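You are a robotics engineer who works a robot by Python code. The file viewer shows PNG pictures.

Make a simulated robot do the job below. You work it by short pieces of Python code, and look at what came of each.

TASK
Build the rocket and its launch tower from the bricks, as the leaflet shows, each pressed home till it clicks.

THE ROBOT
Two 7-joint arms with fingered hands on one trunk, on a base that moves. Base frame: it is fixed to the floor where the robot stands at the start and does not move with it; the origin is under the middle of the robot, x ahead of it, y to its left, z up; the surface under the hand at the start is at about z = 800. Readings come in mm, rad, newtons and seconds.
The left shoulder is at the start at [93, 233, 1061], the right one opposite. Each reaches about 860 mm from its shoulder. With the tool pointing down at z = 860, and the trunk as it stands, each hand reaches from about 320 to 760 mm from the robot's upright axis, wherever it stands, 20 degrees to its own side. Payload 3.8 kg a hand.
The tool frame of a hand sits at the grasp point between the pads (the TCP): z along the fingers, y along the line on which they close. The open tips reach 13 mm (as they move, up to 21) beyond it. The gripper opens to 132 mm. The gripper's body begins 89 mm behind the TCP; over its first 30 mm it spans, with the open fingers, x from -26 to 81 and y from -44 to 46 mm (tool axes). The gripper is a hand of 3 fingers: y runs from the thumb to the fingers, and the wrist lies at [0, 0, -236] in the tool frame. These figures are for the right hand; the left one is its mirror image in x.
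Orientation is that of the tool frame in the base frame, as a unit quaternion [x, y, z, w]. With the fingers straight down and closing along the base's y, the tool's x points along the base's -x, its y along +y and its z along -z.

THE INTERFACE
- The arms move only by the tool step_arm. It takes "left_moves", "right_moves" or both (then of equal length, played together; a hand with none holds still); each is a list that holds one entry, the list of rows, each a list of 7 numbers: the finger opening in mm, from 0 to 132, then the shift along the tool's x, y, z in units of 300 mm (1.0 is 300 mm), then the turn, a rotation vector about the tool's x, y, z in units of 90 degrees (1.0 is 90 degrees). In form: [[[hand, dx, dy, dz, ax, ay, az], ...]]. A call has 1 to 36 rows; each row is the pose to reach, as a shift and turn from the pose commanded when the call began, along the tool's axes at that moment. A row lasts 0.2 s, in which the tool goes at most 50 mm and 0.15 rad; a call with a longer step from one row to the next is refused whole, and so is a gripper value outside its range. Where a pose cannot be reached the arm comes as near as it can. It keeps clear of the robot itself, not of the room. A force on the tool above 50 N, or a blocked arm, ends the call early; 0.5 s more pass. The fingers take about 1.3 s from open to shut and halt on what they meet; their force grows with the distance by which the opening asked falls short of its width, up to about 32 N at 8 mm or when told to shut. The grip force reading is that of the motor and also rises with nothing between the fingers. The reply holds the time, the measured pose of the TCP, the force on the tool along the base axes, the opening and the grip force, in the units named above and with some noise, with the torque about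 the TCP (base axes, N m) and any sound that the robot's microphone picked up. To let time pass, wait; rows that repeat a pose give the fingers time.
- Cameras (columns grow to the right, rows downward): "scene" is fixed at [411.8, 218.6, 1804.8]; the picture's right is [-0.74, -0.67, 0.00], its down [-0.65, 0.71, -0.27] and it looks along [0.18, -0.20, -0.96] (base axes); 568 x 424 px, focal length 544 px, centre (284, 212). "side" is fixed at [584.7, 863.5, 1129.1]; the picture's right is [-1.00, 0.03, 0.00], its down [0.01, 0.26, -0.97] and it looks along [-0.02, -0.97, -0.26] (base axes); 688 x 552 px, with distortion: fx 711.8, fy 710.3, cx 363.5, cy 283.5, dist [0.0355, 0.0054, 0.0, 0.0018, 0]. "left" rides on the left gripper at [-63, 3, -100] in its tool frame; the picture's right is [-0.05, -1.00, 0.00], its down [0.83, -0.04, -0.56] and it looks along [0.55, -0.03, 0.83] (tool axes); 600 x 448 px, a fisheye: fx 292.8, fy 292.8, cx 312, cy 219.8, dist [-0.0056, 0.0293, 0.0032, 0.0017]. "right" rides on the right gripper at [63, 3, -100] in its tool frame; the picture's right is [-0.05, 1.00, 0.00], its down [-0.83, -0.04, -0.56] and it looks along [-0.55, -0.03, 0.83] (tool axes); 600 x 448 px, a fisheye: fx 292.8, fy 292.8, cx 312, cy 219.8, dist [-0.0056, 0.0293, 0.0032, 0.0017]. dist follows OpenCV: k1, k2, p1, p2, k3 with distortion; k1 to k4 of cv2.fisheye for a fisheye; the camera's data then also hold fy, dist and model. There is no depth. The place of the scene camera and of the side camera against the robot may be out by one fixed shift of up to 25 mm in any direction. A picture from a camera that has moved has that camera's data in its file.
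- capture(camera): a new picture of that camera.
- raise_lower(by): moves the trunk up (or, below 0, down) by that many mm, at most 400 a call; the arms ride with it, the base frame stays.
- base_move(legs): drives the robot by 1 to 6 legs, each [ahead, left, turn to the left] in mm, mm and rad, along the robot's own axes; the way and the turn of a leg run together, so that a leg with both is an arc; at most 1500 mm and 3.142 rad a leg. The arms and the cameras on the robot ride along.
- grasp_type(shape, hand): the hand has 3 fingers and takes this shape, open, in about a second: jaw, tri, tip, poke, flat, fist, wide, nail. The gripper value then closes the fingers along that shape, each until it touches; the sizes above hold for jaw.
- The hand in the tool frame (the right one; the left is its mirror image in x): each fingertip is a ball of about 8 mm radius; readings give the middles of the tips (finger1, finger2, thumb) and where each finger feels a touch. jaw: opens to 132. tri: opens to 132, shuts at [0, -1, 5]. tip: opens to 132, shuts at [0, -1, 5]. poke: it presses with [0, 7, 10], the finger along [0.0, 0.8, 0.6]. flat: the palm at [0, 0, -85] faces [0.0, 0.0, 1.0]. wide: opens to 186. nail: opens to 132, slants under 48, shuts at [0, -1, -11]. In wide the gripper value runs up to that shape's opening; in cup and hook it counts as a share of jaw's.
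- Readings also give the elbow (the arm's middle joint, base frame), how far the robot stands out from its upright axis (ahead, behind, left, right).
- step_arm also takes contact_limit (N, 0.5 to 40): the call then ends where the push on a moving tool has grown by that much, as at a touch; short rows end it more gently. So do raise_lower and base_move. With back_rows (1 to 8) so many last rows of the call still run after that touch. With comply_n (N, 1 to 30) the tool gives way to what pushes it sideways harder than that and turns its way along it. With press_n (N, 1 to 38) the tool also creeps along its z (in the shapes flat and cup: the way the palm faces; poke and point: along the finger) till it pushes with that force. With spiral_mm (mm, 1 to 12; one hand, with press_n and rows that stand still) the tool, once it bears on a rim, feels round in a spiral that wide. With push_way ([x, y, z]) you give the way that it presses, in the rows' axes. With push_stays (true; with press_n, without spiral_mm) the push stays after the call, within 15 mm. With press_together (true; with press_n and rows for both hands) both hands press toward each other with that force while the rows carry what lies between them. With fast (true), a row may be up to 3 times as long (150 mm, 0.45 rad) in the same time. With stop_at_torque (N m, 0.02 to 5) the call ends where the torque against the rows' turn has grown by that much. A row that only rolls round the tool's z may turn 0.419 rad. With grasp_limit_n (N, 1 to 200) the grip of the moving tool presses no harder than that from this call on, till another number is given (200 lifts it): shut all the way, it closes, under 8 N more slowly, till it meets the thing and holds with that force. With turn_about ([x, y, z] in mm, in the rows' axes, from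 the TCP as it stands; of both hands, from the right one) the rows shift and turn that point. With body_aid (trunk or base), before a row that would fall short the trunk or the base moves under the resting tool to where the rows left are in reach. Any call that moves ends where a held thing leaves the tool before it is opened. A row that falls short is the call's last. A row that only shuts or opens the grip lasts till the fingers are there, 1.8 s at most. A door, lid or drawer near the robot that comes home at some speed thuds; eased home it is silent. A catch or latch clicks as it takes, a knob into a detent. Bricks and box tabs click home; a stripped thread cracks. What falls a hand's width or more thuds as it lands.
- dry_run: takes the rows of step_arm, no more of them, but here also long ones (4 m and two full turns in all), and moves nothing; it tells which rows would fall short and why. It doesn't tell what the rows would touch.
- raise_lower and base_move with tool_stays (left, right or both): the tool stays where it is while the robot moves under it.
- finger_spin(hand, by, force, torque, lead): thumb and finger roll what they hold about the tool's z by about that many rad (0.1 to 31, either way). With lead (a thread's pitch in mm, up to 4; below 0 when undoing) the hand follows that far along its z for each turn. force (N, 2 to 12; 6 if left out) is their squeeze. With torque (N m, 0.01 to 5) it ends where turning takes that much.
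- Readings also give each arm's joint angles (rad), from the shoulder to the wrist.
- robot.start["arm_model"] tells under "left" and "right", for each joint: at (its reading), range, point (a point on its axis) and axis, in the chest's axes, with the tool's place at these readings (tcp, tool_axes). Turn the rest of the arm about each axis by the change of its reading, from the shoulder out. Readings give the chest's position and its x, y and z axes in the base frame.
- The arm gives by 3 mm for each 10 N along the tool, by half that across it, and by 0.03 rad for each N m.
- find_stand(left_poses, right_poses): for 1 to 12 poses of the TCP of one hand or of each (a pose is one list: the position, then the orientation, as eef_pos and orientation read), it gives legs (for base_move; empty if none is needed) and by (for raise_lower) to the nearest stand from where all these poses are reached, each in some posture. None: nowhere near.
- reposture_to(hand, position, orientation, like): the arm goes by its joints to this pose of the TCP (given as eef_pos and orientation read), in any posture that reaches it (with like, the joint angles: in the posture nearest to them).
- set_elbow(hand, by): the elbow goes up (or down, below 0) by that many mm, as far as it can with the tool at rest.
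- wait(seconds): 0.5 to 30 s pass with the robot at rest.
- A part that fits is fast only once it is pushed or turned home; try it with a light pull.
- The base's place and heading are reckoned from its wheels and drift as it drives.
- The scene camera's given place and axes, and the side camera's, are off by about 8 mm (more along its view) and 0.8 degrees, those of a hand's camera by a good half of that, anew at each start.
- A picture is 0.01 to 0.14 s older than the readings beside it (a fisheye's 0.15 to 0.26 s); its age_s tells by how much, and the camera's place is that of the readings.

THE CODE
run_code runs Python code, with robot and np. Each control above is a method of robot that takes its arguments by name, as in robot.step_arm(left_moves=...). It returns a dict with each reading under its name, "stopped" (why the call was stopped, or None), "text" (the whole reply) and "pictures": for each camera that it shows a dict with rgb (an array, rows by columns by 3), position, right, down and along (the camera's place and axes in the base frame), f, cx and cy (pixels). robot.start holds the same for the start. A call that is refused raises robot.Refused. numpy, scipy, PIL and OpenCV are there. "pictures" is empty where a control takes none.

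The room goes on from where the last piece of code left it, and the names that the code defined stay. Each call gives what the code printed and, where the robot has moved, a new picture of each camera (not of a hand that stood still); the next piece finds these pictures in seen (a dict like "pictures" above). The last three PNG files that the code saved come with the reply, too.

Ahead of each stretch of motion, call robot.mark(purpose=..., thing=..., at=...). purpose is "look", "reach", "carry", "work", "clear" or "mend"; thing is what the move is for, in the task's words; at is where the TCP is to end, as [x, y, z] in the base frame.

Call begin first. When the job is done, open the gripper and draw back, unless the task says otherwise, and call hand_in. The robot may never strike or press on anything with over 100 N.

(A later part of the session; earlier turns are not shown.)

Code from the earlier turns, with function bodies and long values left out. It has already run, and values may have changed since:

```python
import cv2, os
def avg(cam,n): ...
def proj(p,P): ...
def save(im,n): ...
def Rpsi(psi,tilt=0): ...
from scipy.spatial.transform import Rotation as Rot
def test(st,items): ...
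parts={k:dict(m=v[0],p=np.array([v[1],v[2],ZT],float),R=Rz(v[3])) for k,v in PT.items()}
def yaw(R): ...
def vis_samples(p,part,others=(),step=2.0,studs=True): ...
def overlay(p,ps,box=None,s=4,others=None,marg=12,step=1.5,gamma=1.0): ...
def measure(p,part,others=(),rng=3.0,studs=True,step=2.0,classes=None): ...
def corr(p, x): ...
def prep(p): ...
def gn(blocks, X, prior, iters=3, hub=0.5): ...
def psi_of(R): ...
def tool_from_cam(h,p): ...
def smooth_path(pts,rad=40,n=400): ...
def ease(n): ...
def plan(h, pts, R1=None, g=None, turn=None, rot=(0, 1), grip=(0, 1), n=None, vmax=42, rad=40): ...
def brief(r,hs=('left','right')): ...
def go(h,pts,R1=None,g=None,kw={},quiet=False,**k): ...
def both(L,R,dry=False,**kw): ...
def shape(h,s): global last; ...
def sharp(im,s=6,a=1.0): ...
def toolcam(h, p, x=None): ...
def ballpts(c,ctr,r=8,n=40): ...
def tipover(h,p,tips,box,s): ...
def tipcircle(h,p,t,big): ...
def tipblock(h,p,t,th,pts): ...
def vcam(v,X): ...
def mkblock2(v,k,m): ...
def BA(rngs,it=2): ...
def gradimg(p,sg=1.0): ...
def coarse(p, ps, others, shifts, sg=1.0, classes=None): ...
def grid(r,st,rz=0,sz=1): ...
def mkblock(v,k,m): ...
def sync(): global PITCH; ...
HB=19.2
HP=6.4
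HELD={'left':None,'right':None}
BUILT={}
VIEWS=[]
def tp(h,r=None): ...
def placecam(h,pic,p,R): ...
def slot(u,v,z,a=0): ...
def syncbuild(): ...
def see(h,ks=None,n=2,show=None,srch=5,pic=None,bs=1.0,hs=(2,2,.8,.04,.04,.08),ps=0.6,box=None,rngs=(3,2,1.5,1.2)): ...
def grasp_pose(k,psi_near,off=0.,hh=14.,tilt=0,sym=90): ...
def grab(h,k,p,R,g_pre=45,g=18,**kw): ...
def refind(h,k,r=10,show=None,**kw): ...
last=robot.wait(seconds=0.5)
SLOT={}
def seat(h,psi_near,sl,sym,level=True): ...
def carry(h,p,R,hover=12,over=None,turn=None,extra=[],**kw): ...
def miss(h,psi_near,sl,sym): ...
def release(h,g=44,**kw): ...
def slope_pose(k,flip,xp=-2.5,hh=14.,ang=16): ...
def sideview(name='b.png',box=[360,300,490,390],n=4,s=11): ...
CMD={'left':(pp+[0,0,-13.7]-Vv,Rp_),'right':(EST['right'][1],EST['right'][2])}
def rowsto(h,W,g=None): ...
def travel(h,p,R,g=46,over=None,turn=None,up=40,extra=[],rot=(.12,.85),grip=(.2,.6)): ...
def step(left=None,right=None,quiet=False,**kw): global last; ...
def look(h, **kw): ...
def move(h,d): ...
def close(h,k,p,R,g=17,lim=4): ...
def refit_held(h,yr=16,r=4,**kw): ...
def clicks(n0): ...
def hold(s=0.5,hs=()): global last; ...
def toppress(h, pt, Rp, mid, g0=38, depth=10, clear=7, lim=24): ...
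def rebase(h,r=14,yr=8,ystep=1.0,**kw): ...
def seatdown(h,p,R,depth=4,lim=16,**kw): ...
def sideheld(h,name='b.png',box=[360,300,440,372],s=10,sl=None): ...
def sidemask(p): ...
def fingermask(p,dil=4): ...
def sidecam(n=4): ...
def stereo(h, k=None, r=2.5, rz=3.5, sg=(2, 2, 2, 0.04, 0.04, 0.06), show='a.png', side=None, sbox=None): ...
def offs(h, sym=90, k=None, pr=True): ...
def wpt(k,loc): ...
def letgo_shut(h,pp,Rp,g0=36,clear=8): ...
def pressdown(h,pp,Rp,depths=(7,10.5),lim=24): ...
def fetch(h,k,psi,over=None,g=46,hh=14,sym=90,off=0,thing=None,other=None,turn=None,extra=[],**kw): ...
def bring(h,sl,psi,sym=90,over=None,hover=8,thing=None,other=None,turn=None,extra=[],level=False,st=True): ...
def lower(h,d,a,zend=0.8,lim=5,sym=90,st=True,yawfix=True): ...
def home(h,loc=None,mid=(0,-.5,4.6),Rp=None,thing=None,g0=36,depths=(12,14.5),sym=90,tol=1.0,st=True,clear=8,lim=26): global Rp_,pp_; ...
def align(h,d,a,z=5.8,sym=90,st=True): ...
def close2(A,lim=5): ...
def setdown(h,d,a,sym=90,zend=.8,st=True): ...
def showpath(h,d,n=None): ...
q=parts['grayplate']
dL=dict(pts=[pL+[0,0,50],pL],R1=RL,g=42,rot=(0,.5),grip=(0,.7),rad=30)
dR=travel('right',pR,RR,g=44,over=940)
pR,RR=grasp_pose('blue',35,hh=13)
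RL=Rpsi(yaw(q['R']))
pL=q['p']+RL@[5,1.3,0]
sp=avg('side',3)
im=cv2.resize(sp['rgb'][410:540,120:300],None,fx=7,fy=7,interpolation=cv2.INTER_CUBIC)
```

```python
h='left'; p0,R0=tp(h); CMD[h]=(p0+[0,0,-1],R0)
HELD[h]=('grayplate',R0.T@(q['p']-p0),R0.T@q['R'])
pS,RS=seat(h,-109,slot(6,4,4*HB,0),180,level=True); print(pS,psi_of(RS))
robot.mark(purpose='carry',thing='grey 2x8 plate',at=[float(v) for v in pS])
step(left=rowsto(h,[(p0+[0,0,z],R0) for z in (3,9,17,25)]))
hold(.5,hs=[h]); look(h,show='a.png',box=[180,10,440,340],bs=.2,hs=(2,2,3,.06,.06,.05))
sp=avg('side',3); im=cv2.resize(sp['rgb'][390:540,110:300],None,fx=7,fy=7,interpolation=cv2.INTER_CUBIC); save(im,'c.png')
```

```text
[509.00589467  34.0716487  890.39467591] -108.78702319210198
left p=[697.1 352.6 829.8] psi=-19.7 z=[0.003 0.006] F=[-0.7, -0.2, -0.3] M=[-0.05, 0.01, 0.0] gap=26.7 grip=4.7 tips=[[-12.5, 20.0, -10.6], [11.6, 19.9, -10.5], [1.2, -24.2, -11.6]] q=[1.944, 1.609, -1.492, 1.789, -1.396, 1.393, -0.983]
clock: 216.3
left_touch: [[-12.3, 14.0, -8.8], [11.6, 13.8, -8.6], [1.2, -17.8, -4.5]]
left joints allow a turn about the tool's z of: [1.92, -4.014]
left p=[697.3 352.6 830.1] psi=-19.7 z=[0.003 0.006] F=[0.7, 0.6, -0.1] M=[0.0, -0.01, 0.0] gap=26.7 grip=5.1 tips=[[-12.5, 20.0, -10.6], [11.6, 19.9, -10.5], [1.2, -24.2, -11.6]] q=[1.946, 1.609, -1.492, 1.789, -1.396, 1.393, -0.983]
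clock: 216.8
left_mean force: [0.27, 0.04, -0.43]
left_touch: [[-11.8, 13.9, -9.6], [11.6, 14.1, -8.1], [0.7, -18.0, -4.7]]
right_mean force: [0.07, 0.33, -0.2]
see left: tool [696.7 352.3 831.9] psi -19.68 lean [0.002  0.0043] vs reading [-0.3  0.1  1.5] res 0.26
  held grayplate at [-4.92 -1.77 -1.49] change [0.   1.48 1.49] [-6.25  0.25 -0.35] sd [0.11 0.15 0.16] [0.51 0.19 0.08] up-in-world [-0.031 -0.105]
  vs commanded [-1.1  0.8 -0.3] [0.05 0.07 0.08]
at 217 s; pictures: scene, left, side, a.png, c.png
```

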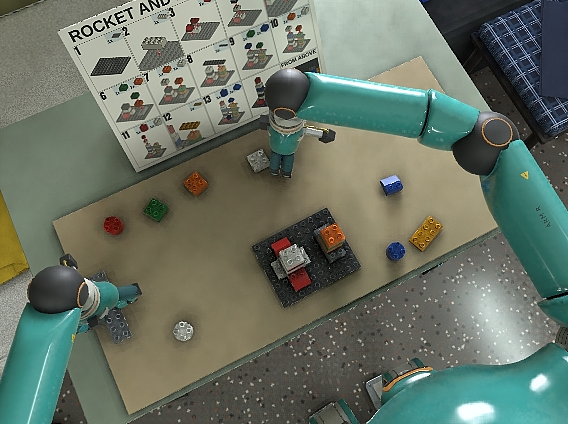

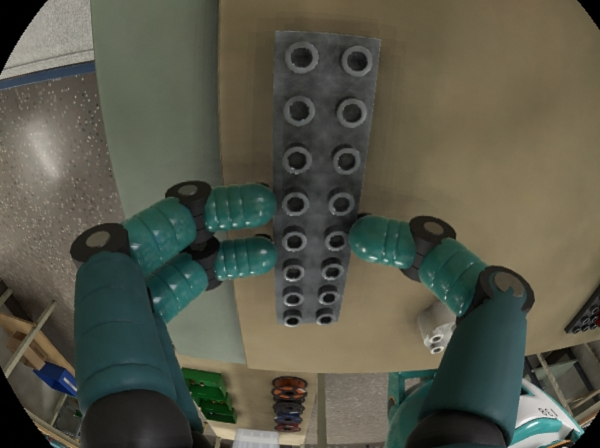

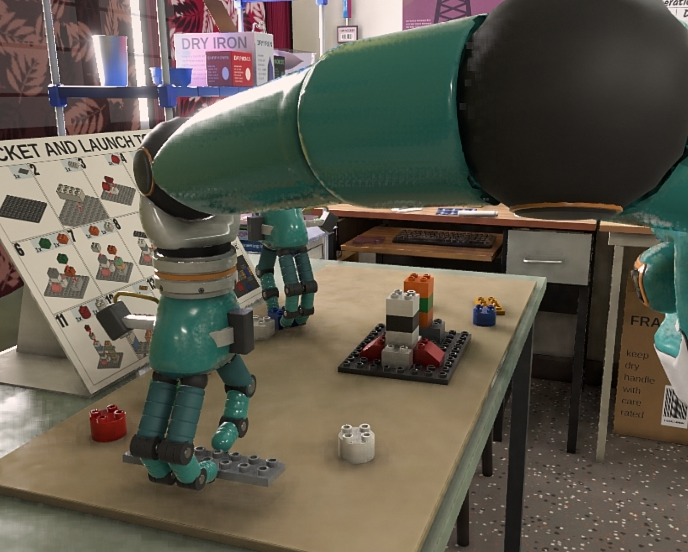

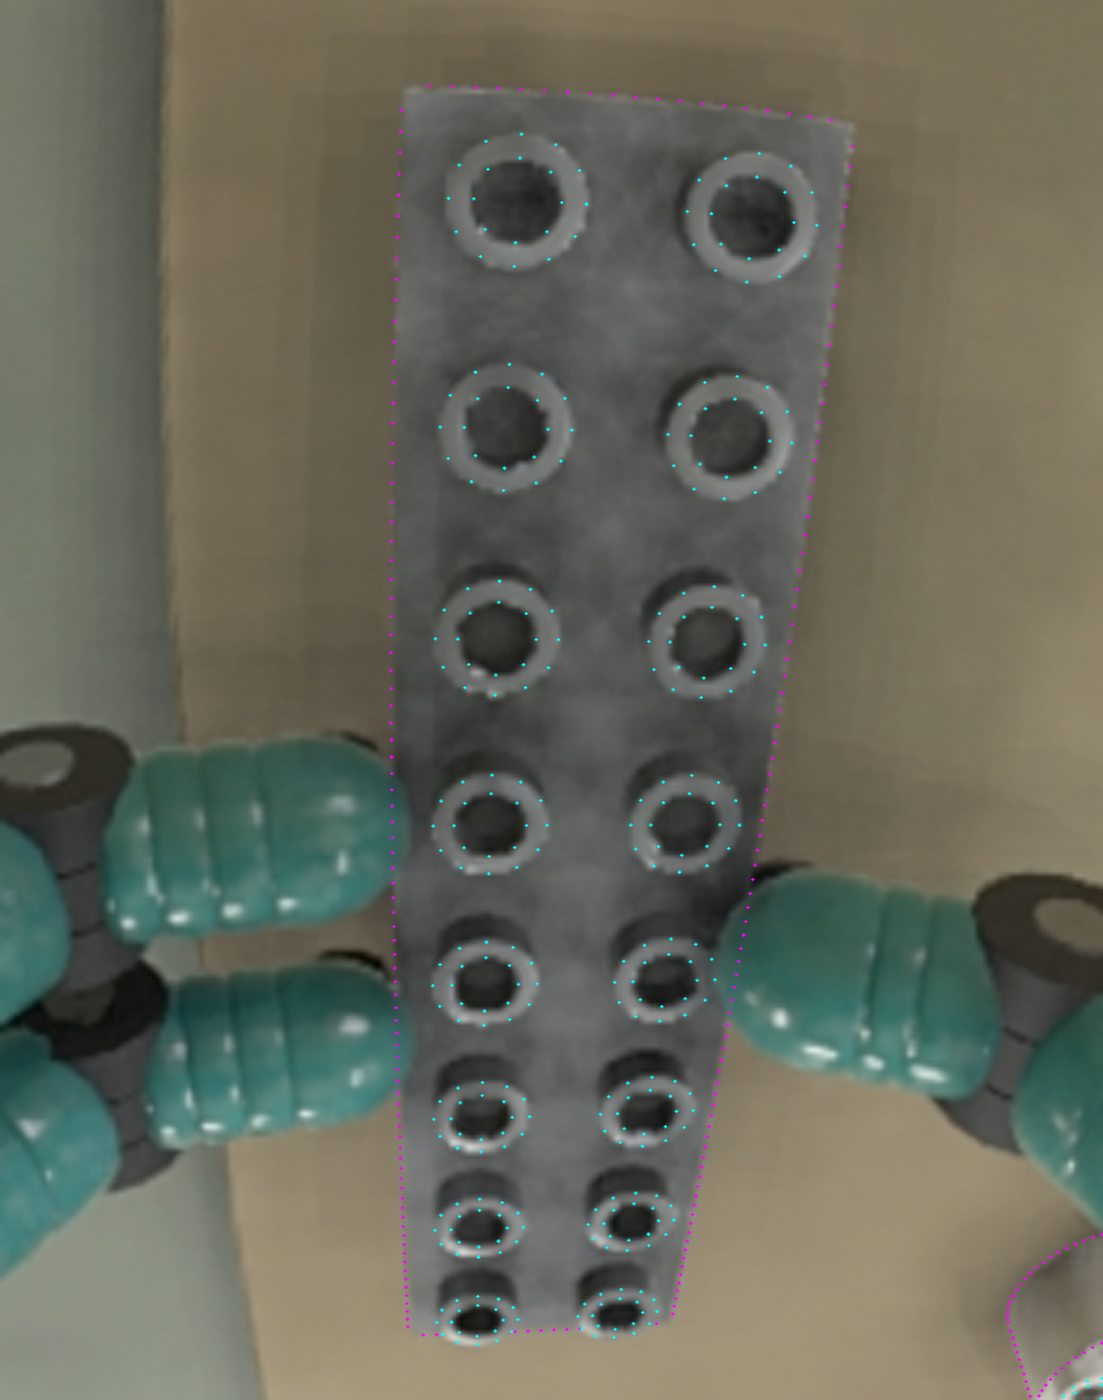

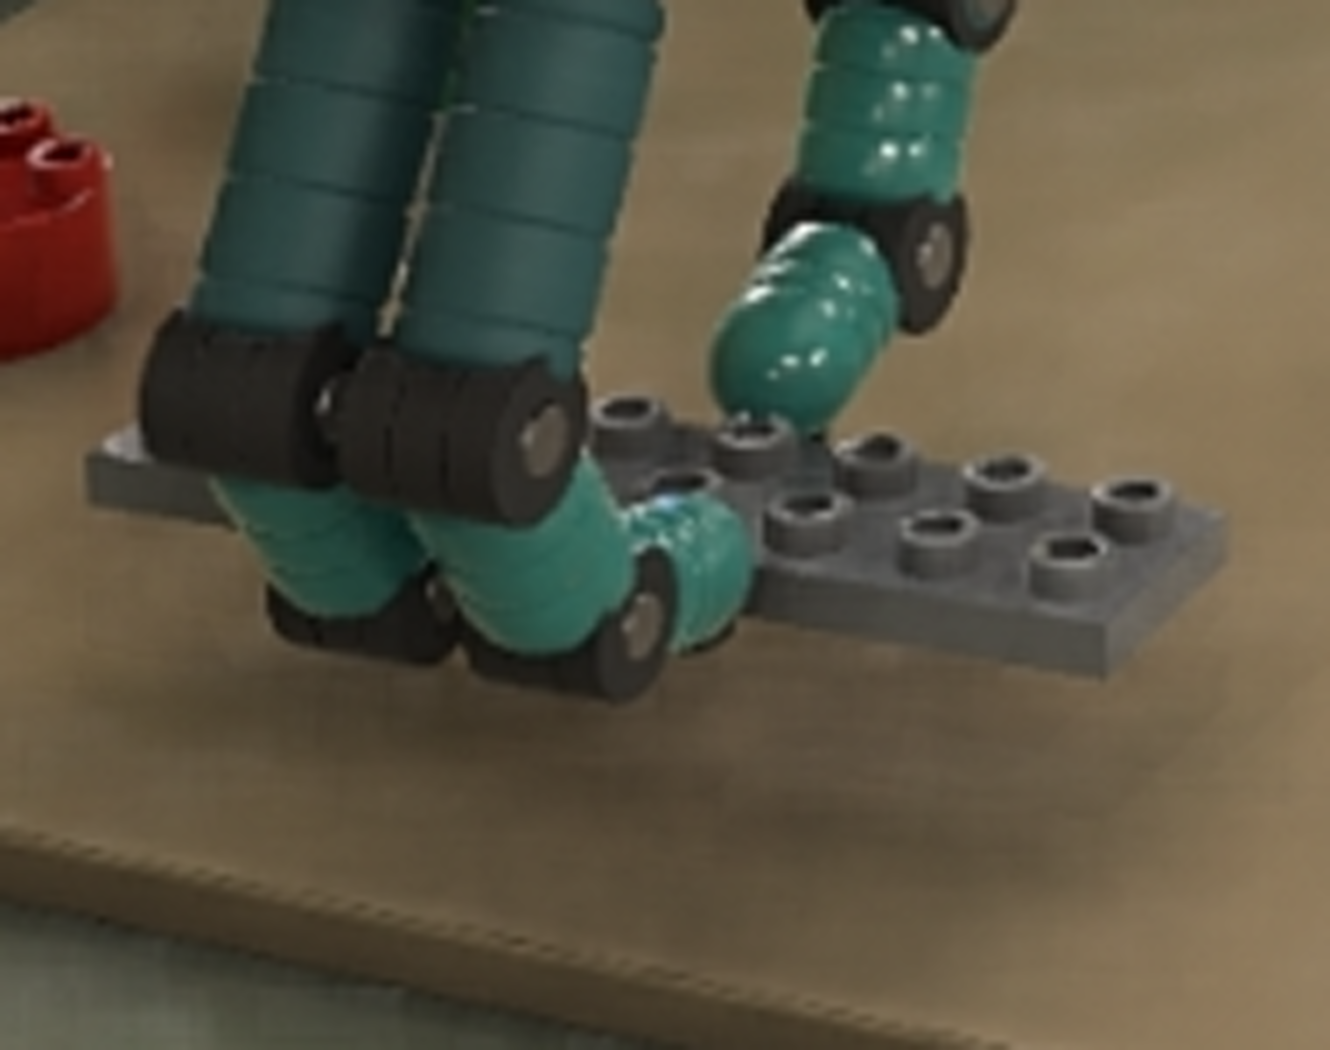

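```python
see(h,bs=.2,hs=(2,2,3,.06,.06,.05)); h1=HELD[h]
hold(1.0,hs=[h]); see(h,bs=.2,hs=(2,2,3,.06,.06,.05))
print(h1[1],HELD[h][1],np.degrees(Rot.from_matrix(HELD[h][2]@h1[2].T).as_rotvec()))
```

```text
see left: tool [696.7 352.2 831.9] psi -19.68 lean [0.002  0.0043] vs reading [-0.3  0.1  1.5] res 0.27
  held grayplate at [-4.92 -1.74 -1.49] change [-0.    0.06 -0.02] [-0.25  0.    0.01] sd [0.1  0.13 0.16] [0.51 0.19 0.08] up-in-world [-0.032 -0.109]
left p=[697.3 352.5 829.9] psi=-19.7 z=[0.003 0.006] F=[0.0, 0.2, -1.1] M=[0.01, 0.01, -0.01] gap=26.7 grip=5.0 tips=[[-12.5, 20.0, -10.6], [11.6, 19.9, -10.5], [1.2, -24.2, -11.6]] q=[1.946, 1.609, -1.492, 1.789, -1.396, 1.393, -0.983]
clock: 217.8
left_mean force: [-0.2, 0.1, 0.16]
left_touch: [[-12.1, 14.6, -8.6], [11.9, 13.9, -9.0], [0.9, -17.9, -5.7]]
right_mean force: [0.06, -0.04, 0.64]
see left: tool [696.8 352.1 831.7] psi -19.68 lean [0.0019 0.0044] vs reading [-0.2  0.   1.4] res 0.28
  held grayplate at [-4.91 -1.74 -1.48] change [ 0.01 -0.    0.02] [-0.    0.03  0.  ] sd [0.1  0.13 0.16] [0.51 0.19 0.08] up-in-world [-0.032 -0.109]
[-4.92029203 -1.74140308 -1.49401177] [-4.91204887 -1.74392623 -1.4754715 ] [-0.00373486  0.02782958  0.00071061]
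at 218 s; pictures: scene, side
```

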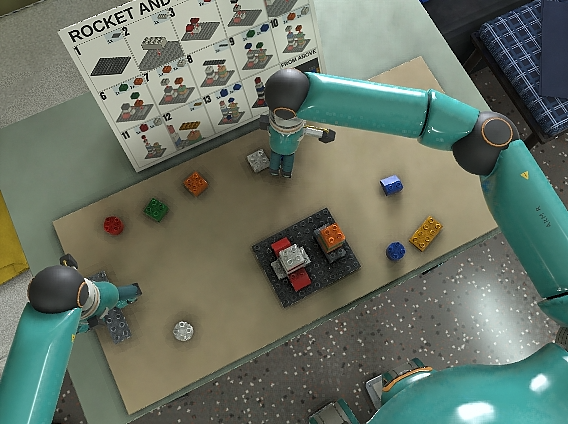

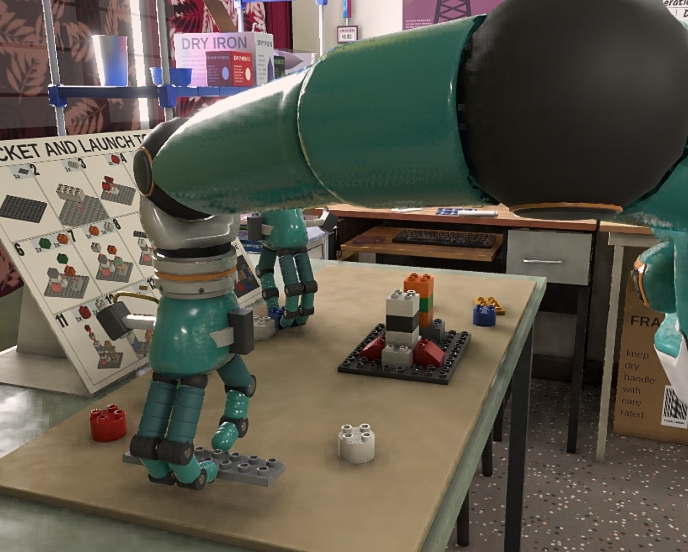

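```python
slP=slot(6,4,4*HB,0)
p,R=seat(h,-109,slP,180,level=False); p0,R0=CMD[h]
dP=dict(pts=[np.r_[p0[:2],938],np.r_[p[:2],938],p+[0,0,10]],R1=R,g=None,rot=(.08,.82),rad=45,vmax=34)
rows=plan(h,**dP); print(len(rows),robot.dry_run(left_moves=[rows])['text'])
if 'every row is in reach' in robot.dry_run(left_moves=[rows])['text']:
    step(left=rows); hold(.6); look(h,hs=(2,2,3,.06,.06,.05)); 
    def stereo2(h,k=None,**kw):
        stereo(h,k,show=None,**kw); k=k or HELD[h][0]; q=parts[k]; v=VIEWS[-1]; al=[parts[j] for j in BUILT if j!=k]+[q]; ims=[]
        for c,w in zip((v['cam'],sidecam()),(190,52)):
            u,vv=proj(c,q['p']+[0,0,3]); u=int(np.clip(u,w,c['rgb'].shape[1]-w)); vv=int(np.clip(vv,w,c['rgb'].shape[0]-w))
            ims.append(cv2.resize(overlay(c,al,[u-w,vv-w,u+w,vv+w],900,others=al+[parts['base']],gamma=.75),(900,900)))
        save(np.hstack(ims),'a.png')
    stereo2(h); d,a=offs(h,180)
```

```text
17 every row is in reach
left fingertips at the last pose, as now bent (base frame): [[525.0, 16.0, 911.0], [533.0, 39.0, 910.0], [488.0, 42.0, 916.0]]
left p=[509.5  34.8 900.8] psi=-109.2 z=[-0.103  0.025] F=[0.4, 0.1, -1.0] M=[0.02, -0.03, 0.0] gap=26.7 grip=4.9 tips=[[-12.5, 20.0, -10.6], [11.6, 19.9, -10.5], [1.2, -24.2, -11.6]] q=[2.21, 0.808, -1.337, 1.796, -1.239, 1.573, -1.665]
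clock: 221.7
left_touch: [[-12.2, 14.4, -8.9], [12.0, 14.3, -9.0], [0.6, -18.8, -3.7]]
left joints allow a turn about the tool's z of: [1.396, -5.236]
see left: tool [509.1  34.2 903.1] psi -109.11 lean [-0.1024  0.0237] vs reading [-0.   0.1  2.2] res 0.25
  base [ 510.84   45.28 -109.13] moved [0.44 0.   0.06]
  held grayplate at [-5.14 -1.67 -1.28] change [-0.24  0.05  0.21] [ 0.14 -0.14 -0.08] sd [0.09 0.12 0.14] [0.5  0.18 0.07] up-in-world [0.    0.006]
  vs commanded [ 0.8 -0.2  1.1] [-0.29 -0.16  0.07]
  stereo: in hand [-5.16 -1.66 -1.33] points [458, 438] sd [0.04 0.06 0.08] [0.2 0.4 0.1]
grayplate: off u 0.27 v 0.50 z 10.97 yaw 0.12 tilt [-0.4 -0.1]
at 222 s; pictures: scene, left, side, a.png
```

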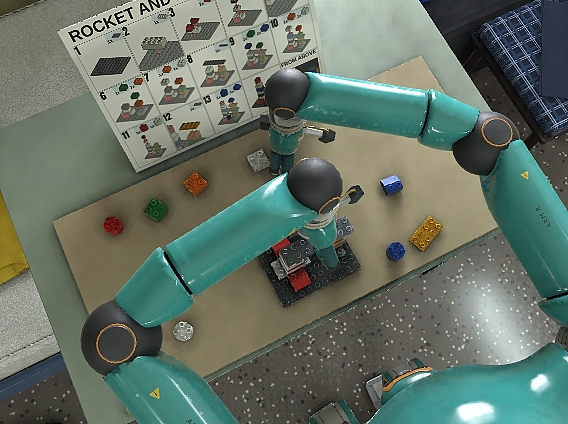

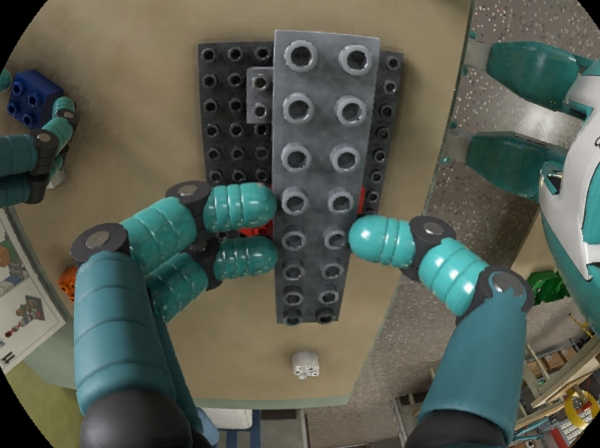

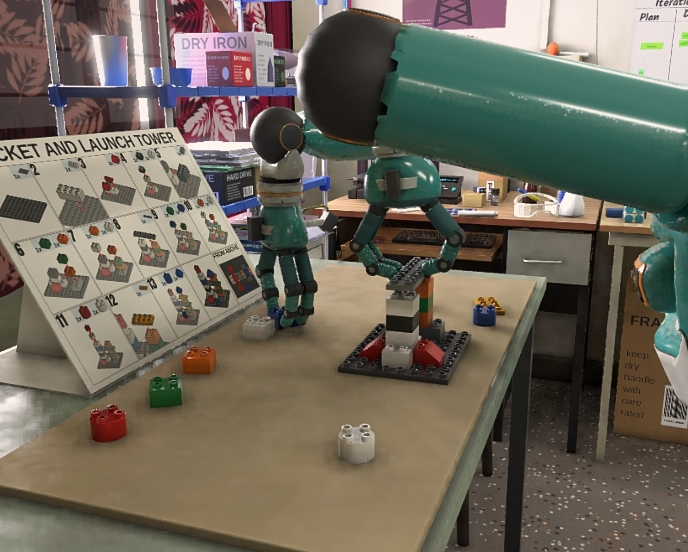

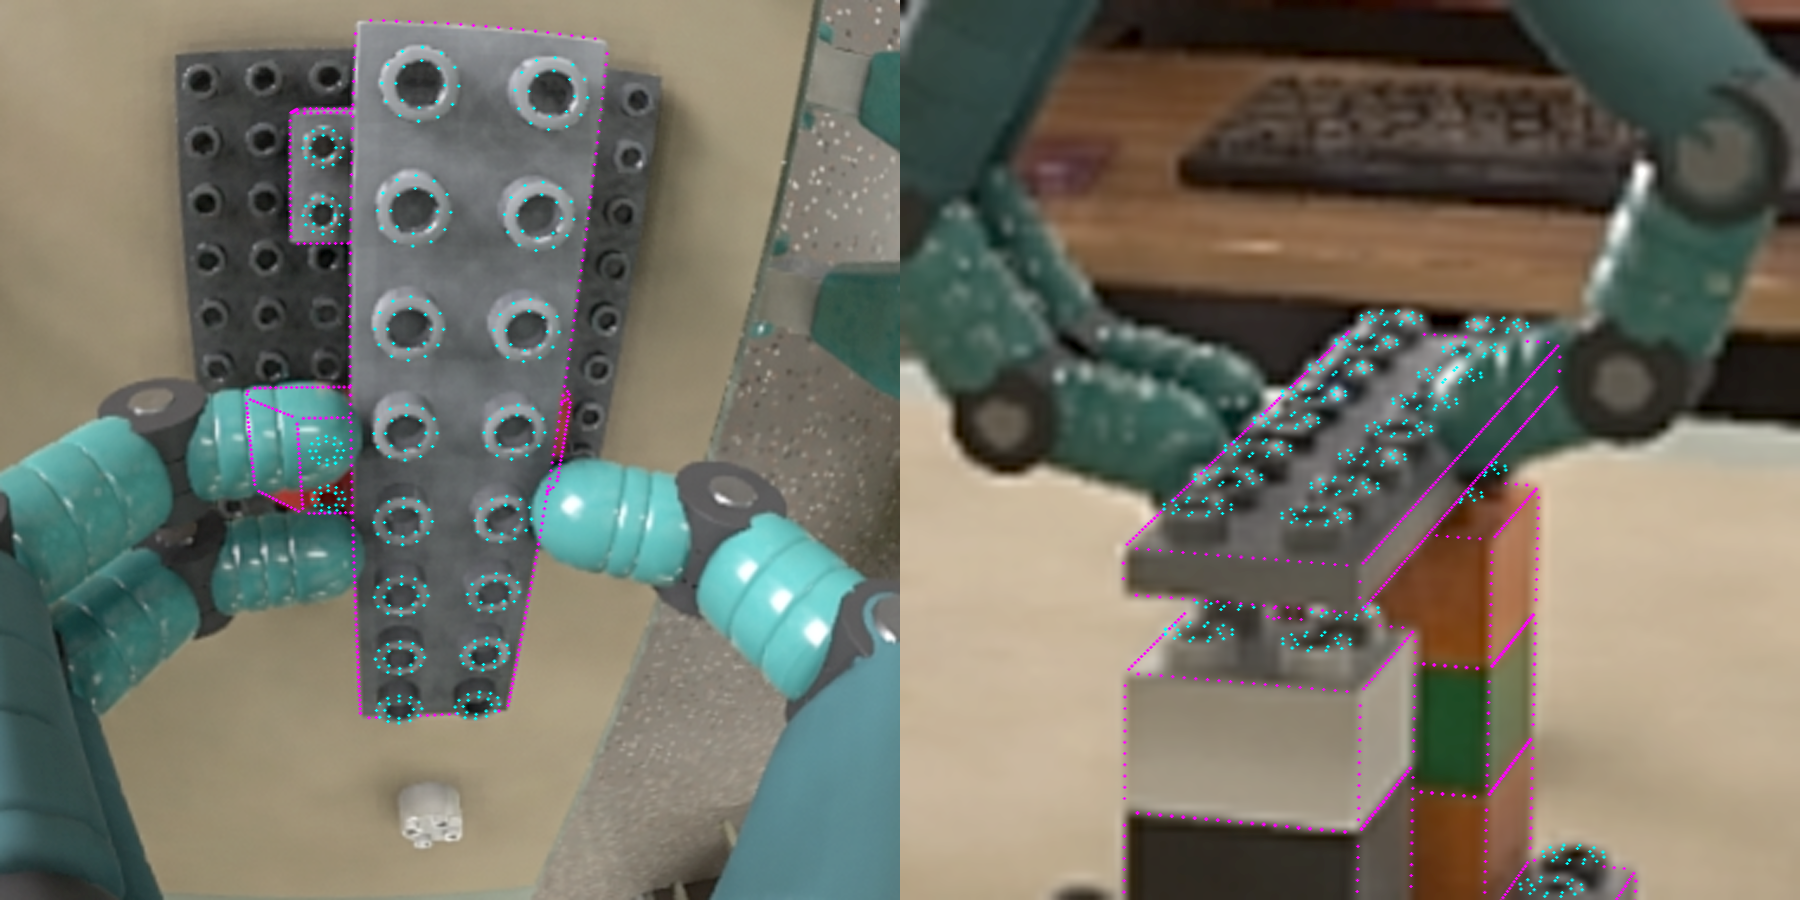

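```python
p0,R0=CMD[h]; ps=p0-d
step(left=rowsto(h,[(ps+[0,0,z],R0) for z in (9,7,5.5,4.2,3,2,1.2)]),contact_limit=4)
hold(.5,hs=[h]); see(h,hs=(2,2,3,.06,.06,.05)); stereo2(h); d,a=offs(h,180)
```

```text
left p=[508.8  36.2 893. ] psi=-109.3 z=[-0.105  0.024] F=[-0.8, 0.6, 3.1] M=[0.0, 0.0, 0.01] gap=26.7 grip=5.3 tips=[[-11.7, 19.7, -12.0], [11.6, 19.9, -10.5], [1.2, -24.2, -11.6]] q=[2.196, 0.808, -1.342, 1.805, -1.253, 1.562, -1.663]
clock: 223.8
left_touch: [[-12.7, 13.8, -9.6], [11.7, 13.2, -10.3], [0.0, -17.2, -4.7]]
left joints allow a turn about the tool's z of: [1.396, -5.236]
left p=[508.7  36.2 892.6] psi=-109.3 z=[-0.105  0.024] F=[0.2, 0.2, 3.2] M=[0.03, 0.07, -0.02] gap=27.2 grip=5.7 tips=[[-11.7, 19.7, -12.0], [11.6, 19.9, -10.5], [0.3, -24.3, -12.7]] q=[2.196, 0.808, -1.342, 1.805, -1.253, 1.562, -1.663]
clock: 224.3
left_mean force: [0.12, 0.0, 3.69]
left_touch: [[-11.4, 13.4, -10.2], [12.3, 13.5, -10.8], [-0.1, -17.6, -4.8]]
right_mean force: [0.04, -0.23, -0.22]
see left: tool [508.9  34.7 894.9] psi -109.15 lean [-0.1035  0.0239] vs reading [ 0.2 -0.2  2.1] res 0.26
  base [ 511.03   45.4  -109.07] moved [0.19 0.12 0.07]
  held grayplate at [-5.19 -1.65 -2.05] change [ 0.03  0.15 -0.8 ] [-1.25  0.5  -0.  ] sd [0.09 0.1  0.13] [0.44 0.17 0.07] up-in-world [-0.022  0.006]
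  stereo: in hand [-5.17 -1.65 -1.99] points [521, 412] sd [0.04 0.06 0.08] [0.2 0.3 0.1]
grayplate: off u 0.08 v 0.03 z 3.43 yaw -0.01 tilt [ 0.  -1.4]
at 224 s; pictures: scene, left, side, a.png
```

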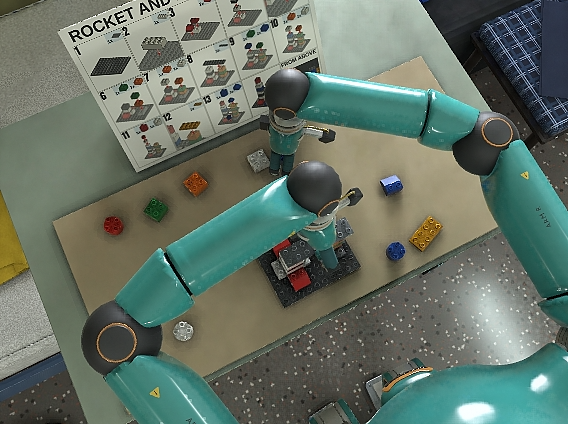

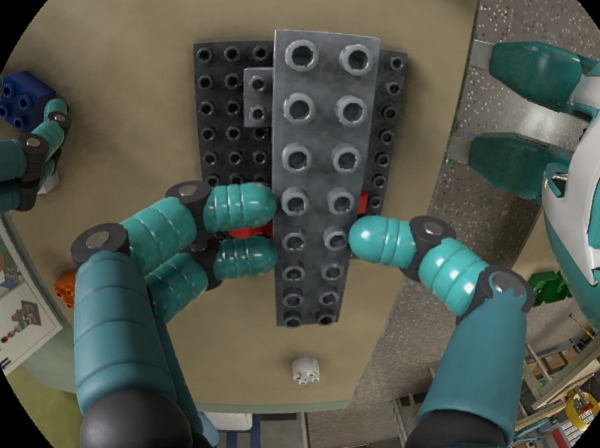

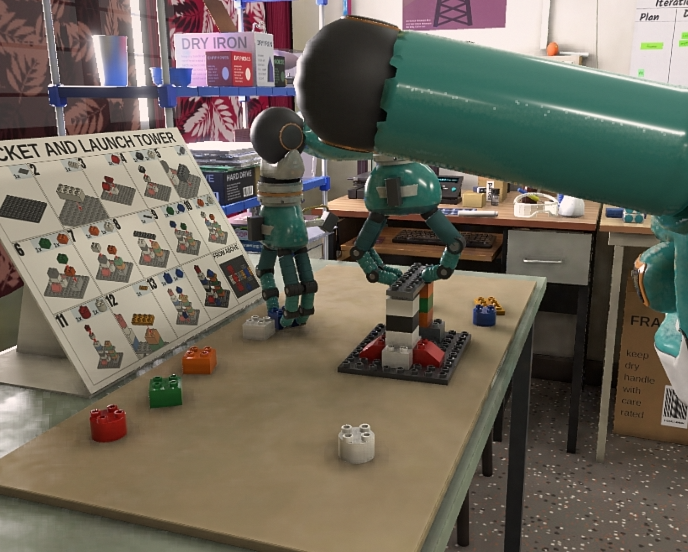

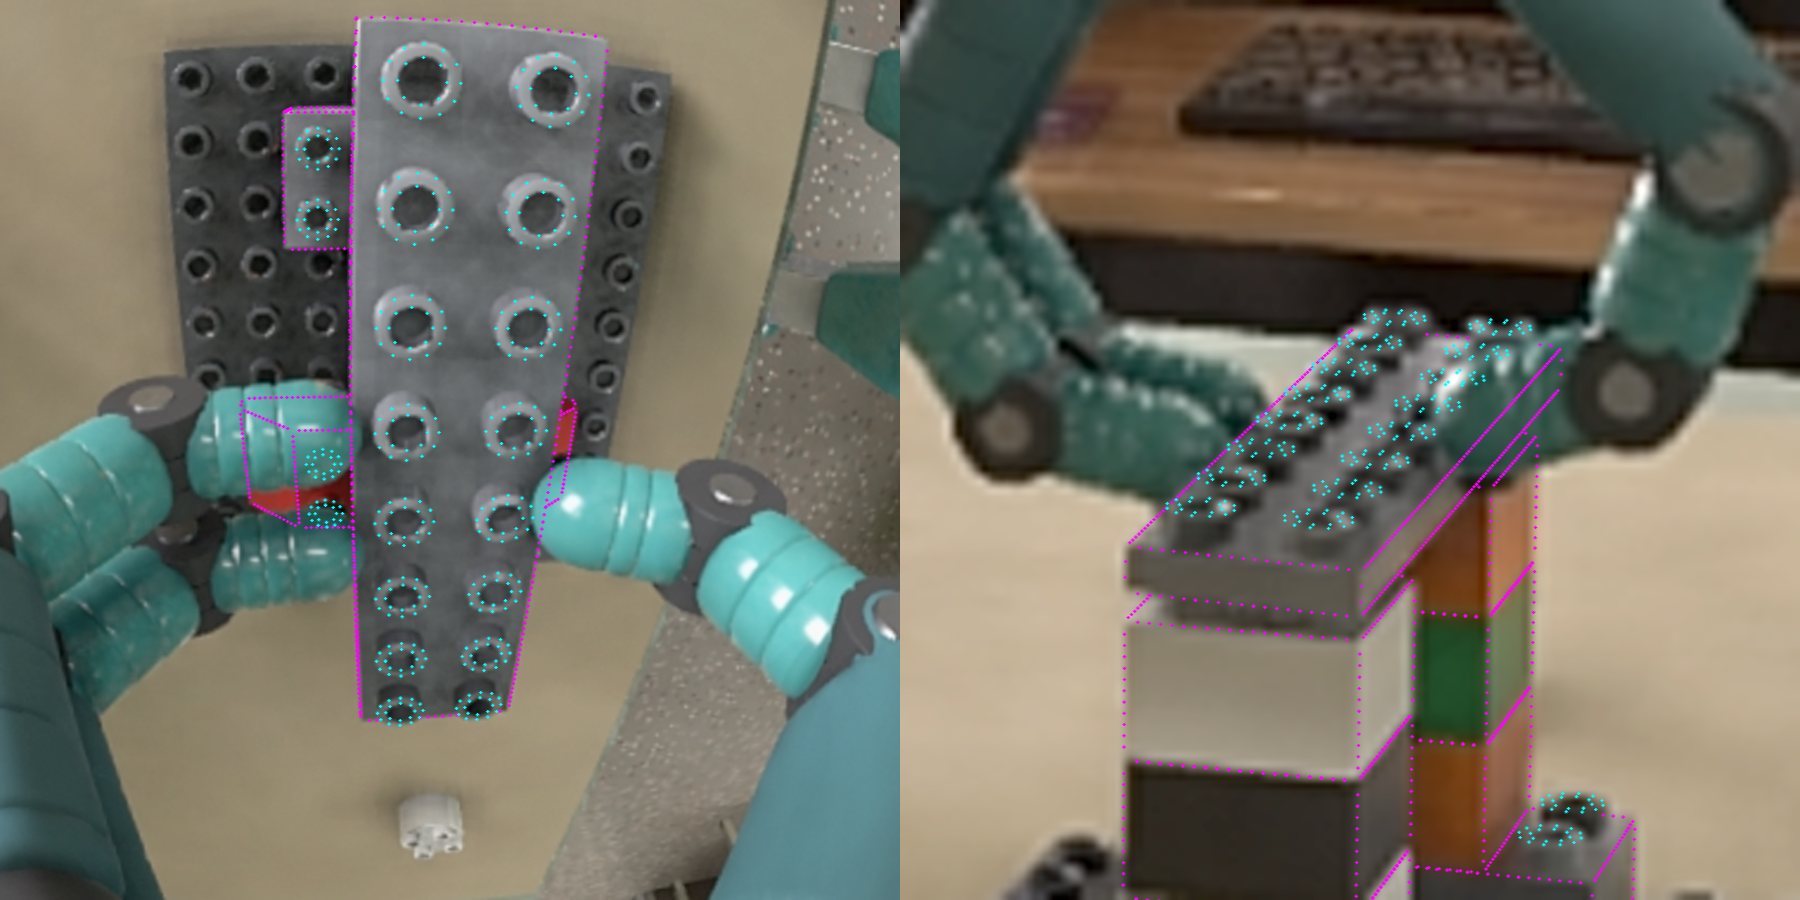

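```python
k='grayplate'; BUILT[k]=SLOT[h]; HELD[h]=None; syncbuild()
b=parts['base']; Rp=Rpsi(yaw(b['R'])); pt=b['p']+b['R']@slot(5.5,4,4*HB+HP+4.2)[0]; pp=pt+[0,0,8]-Rp@[0,-.5,4.6]
robot.mark(purpose='work',thing='grey 2x8 plate',at=[float(v) for v in pp])
pc,Rc=CMD[h]; zc=pp[2]+9; rv=Rot.from_matrix(Rc.T@Rp).as_rotvec()
rows=rowsto(h,[(pc+[0,0,.7],Rc)]*2,g=43)+rowsto(h,[(pc+[0,0,9],Rc)],g=45)+rowsto(h,[(np.r_[pc[:2],zc-8],Rc@Rot.from_rotvec(.5*rv).as_matrix())],g=60)+rowsto(h,[(np.r_[pp[:2],zc],Rp)],g=75)
step(left=rows,grasp_limit_n=15)
shape(h,'jaw')
look(h); parts[k]['p']=parts[k]['p']+[0,0,3.4]; stereo2(h,k); d,a=offs(h,180,k=k); syncbuild()
```

```text
left p=[509.   37.8 925.7] psi=-109.0 z=[-0.006 -0.002] F=[-0.3, -1.0, -0.7] M=[-0.02, -0.01, 0.0] gap=85.8 grip=0.1 tips=[[-11.6, 45.1, 5.0], [12.1, 44.3, 5.0], [0.1, -44.9, 4.7]] q=[2.262, 0.834, -1.316, 1.868, -1.278, 1.588, -1.602]
clock: 227.2
left joints allow a turn about the tool's z of: [1.396, -4.887]
left p=[509.   37.8 925.4] psi=-109.2 z=[-0.008  0.001] F=[-0.9, 0.3, -0.1] M=[0.0, -0.02, 0.0] gap=131.4 grip=0.1 tips=[[-12.0, 73.4, 6.0], [11.9, 72.4, 6.1], [0.7, -73.7, 5.1]] q=[2.262, 0.834, -1.316, 1.866, -1.278, 1.59, -1.604]
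clock: 228.3
see left: tool [509.4  37.3 925.7] psi -109.08 lean [-0.0069  0.0011] vs reading [ 0.4 -0.1  1.3] res 0.31
  base [ 511.11   45.28 -109.15] moved [ 0.08 -0.12 -0.08]
  vs commanded [ 0.5 -0.4 -0.2] [ 0.06  0.39 -0.02]
points [497, 558] sd [0.05 0.07 0.09] [0.2 0.4 0.1]
grayplate: off u 0.17 v -0.06 z 3.18 yaw 0.03 tilt [ 0.1 -0.4]
at 228 s; pictures: scene, left, side, a.png
```

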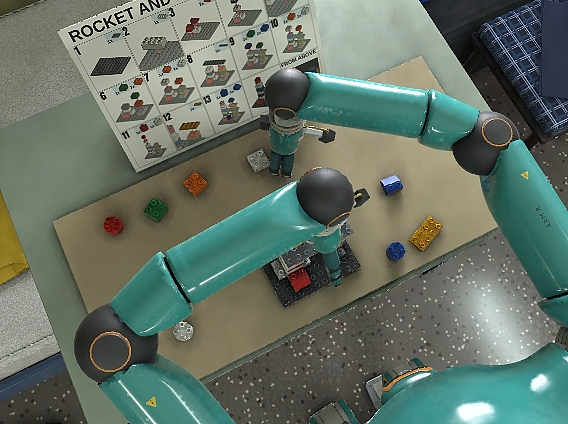

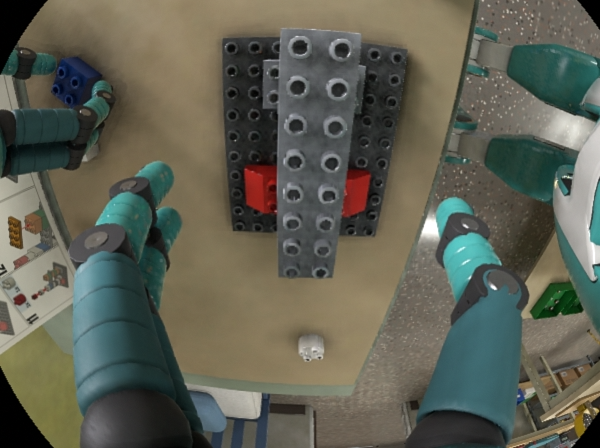

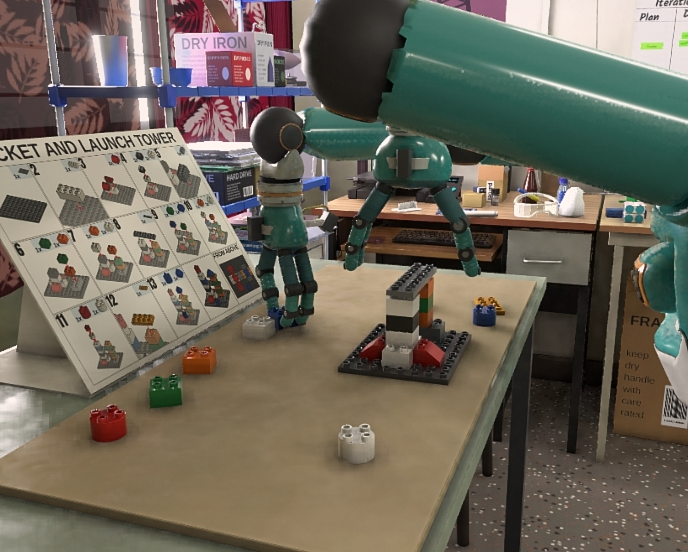

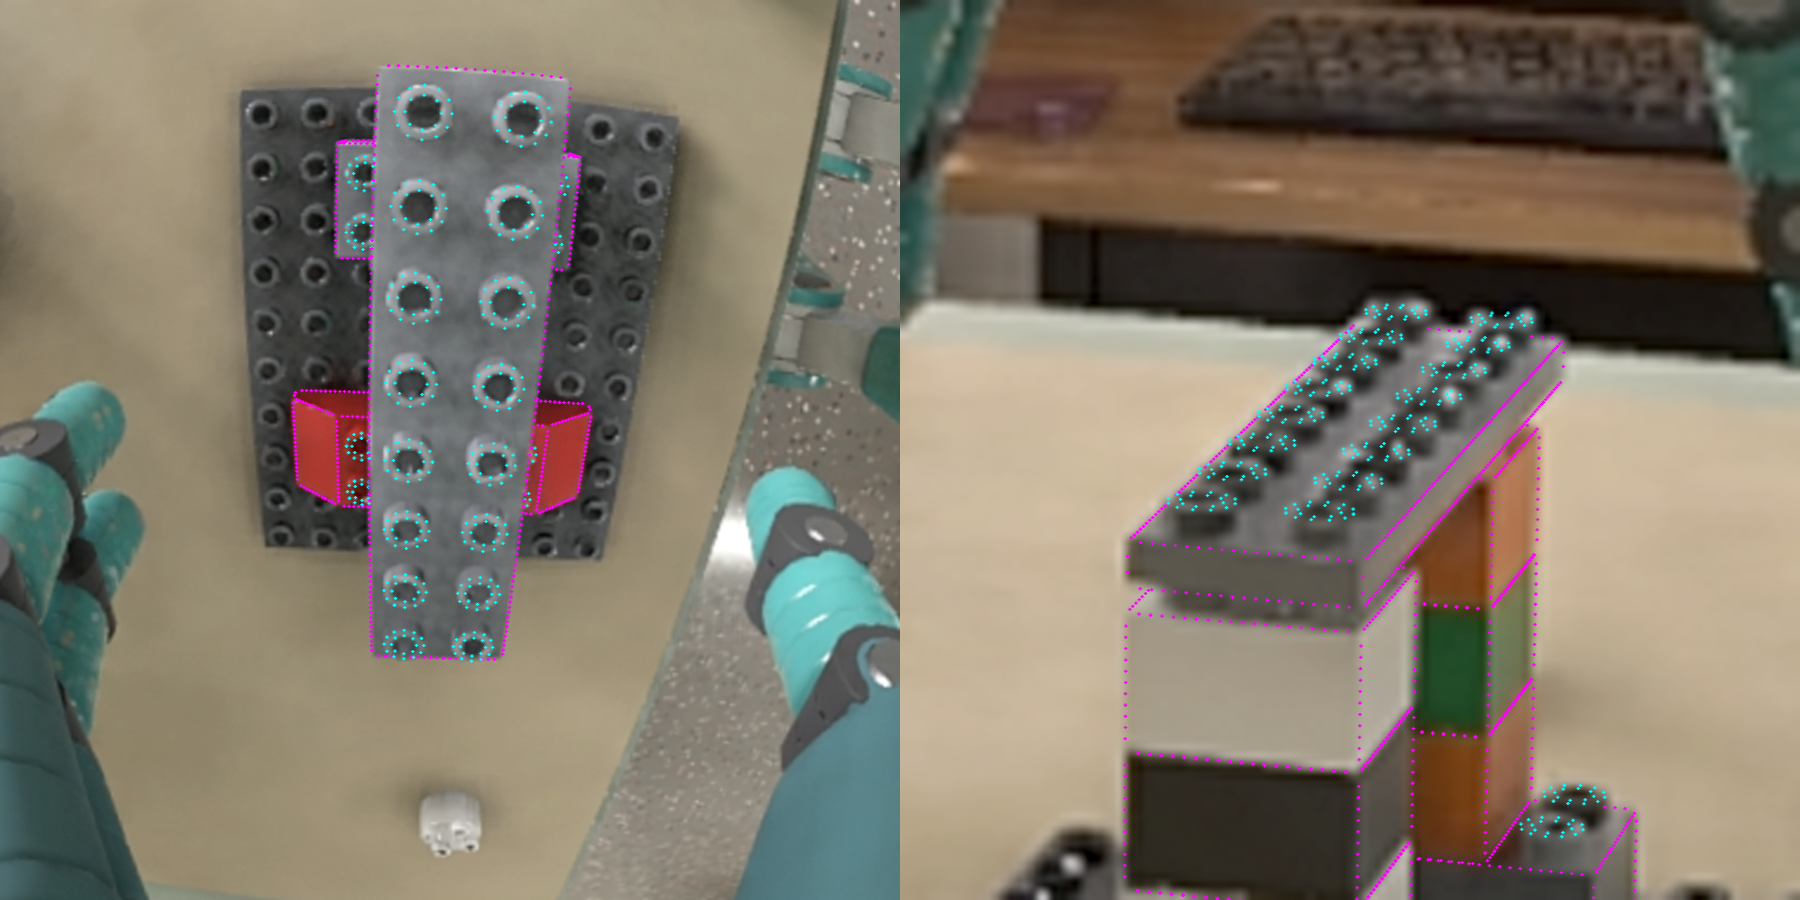

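```python
Rp=CMD[h][1]; pt=b['p']+b['R']@slot(5.5,4,4*HB+HP+4.2)[0]; pp=pt+[0,0,8]-Rp@[0,-.5,4.6]
pc=np.r_[pp[:2],CMD[h][0][2]]
rows=[]
for g in (110,88,66,44,24,0): rows+=rowsto(h,[(pc,Rp)],g=g)
step(left=rows,grasp_limit_n=15)
c=pressdown(h,pp,Rp,depths=(15,18.5,21),lim=32)
see(h); stereo2(h,k); d,a=offs(h,180,k=k); syncbuild()
```

```text
left p=[509.   37.8 925.4] psi=-109.2 z=[-0.008  0.001] F=[0.5, 0.2, -0.4] M=[0.03, -0.01, 0.02] gap=0.0 grip=15.0 tips=[[-11.9, 2.8, 3.7], [12.4, 4.2, 4.7], [0.1, -4.0, 3.1]] q=[2.262, 0.834, -1.316, 1.866, -1.278, 1.588, -1.604]
clock: 235.2
left_mean force: [0.06, -0.03, 0.01]
right_mean force: [-0.12, 0.1, 0.18]
left joints allow a turn about the tool's z of: [1.396, -4.887]
left p=[509.3  38.9 913.1] psi=-109.0 z=[ 0.003 -0.01 ] F=[2.0, 2.6, 24.7] M=[0.02, -0.01, 0.02] gap=0.0 grip=15.3 tips=[[-12.1, 1.4, 3.4], [12.5, 0.6, 2.8], [0.5, -1.7, 0.6]] q=[2.238, 0.834, -1.323, 1.885, -1.311, 1.567, -1.592]
clock: 237.7
left joints allow a turn about the tool's z of: [1.396, -5.061]
heard: click
CLICKS [' click']
see left: tool [509.2  37.3 913.8] psi -108.93 lean [ 0.0009 -0.01  ] vs reading [ 0.1 -0.7  2. ] res 0.25
  base [ 510.85   45.32 -109.13] moved [-0.26  0.04  0.01]
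points [329, 431] sd [0.06 0.07 0.12] [0.2 0.4 0.1]
grayplate: off u 0.01 v -0.14 z -0.12 yaw 0.05 tilt [0.  0.8]
at 238 s; pictures: scene, left, side, a.png
```

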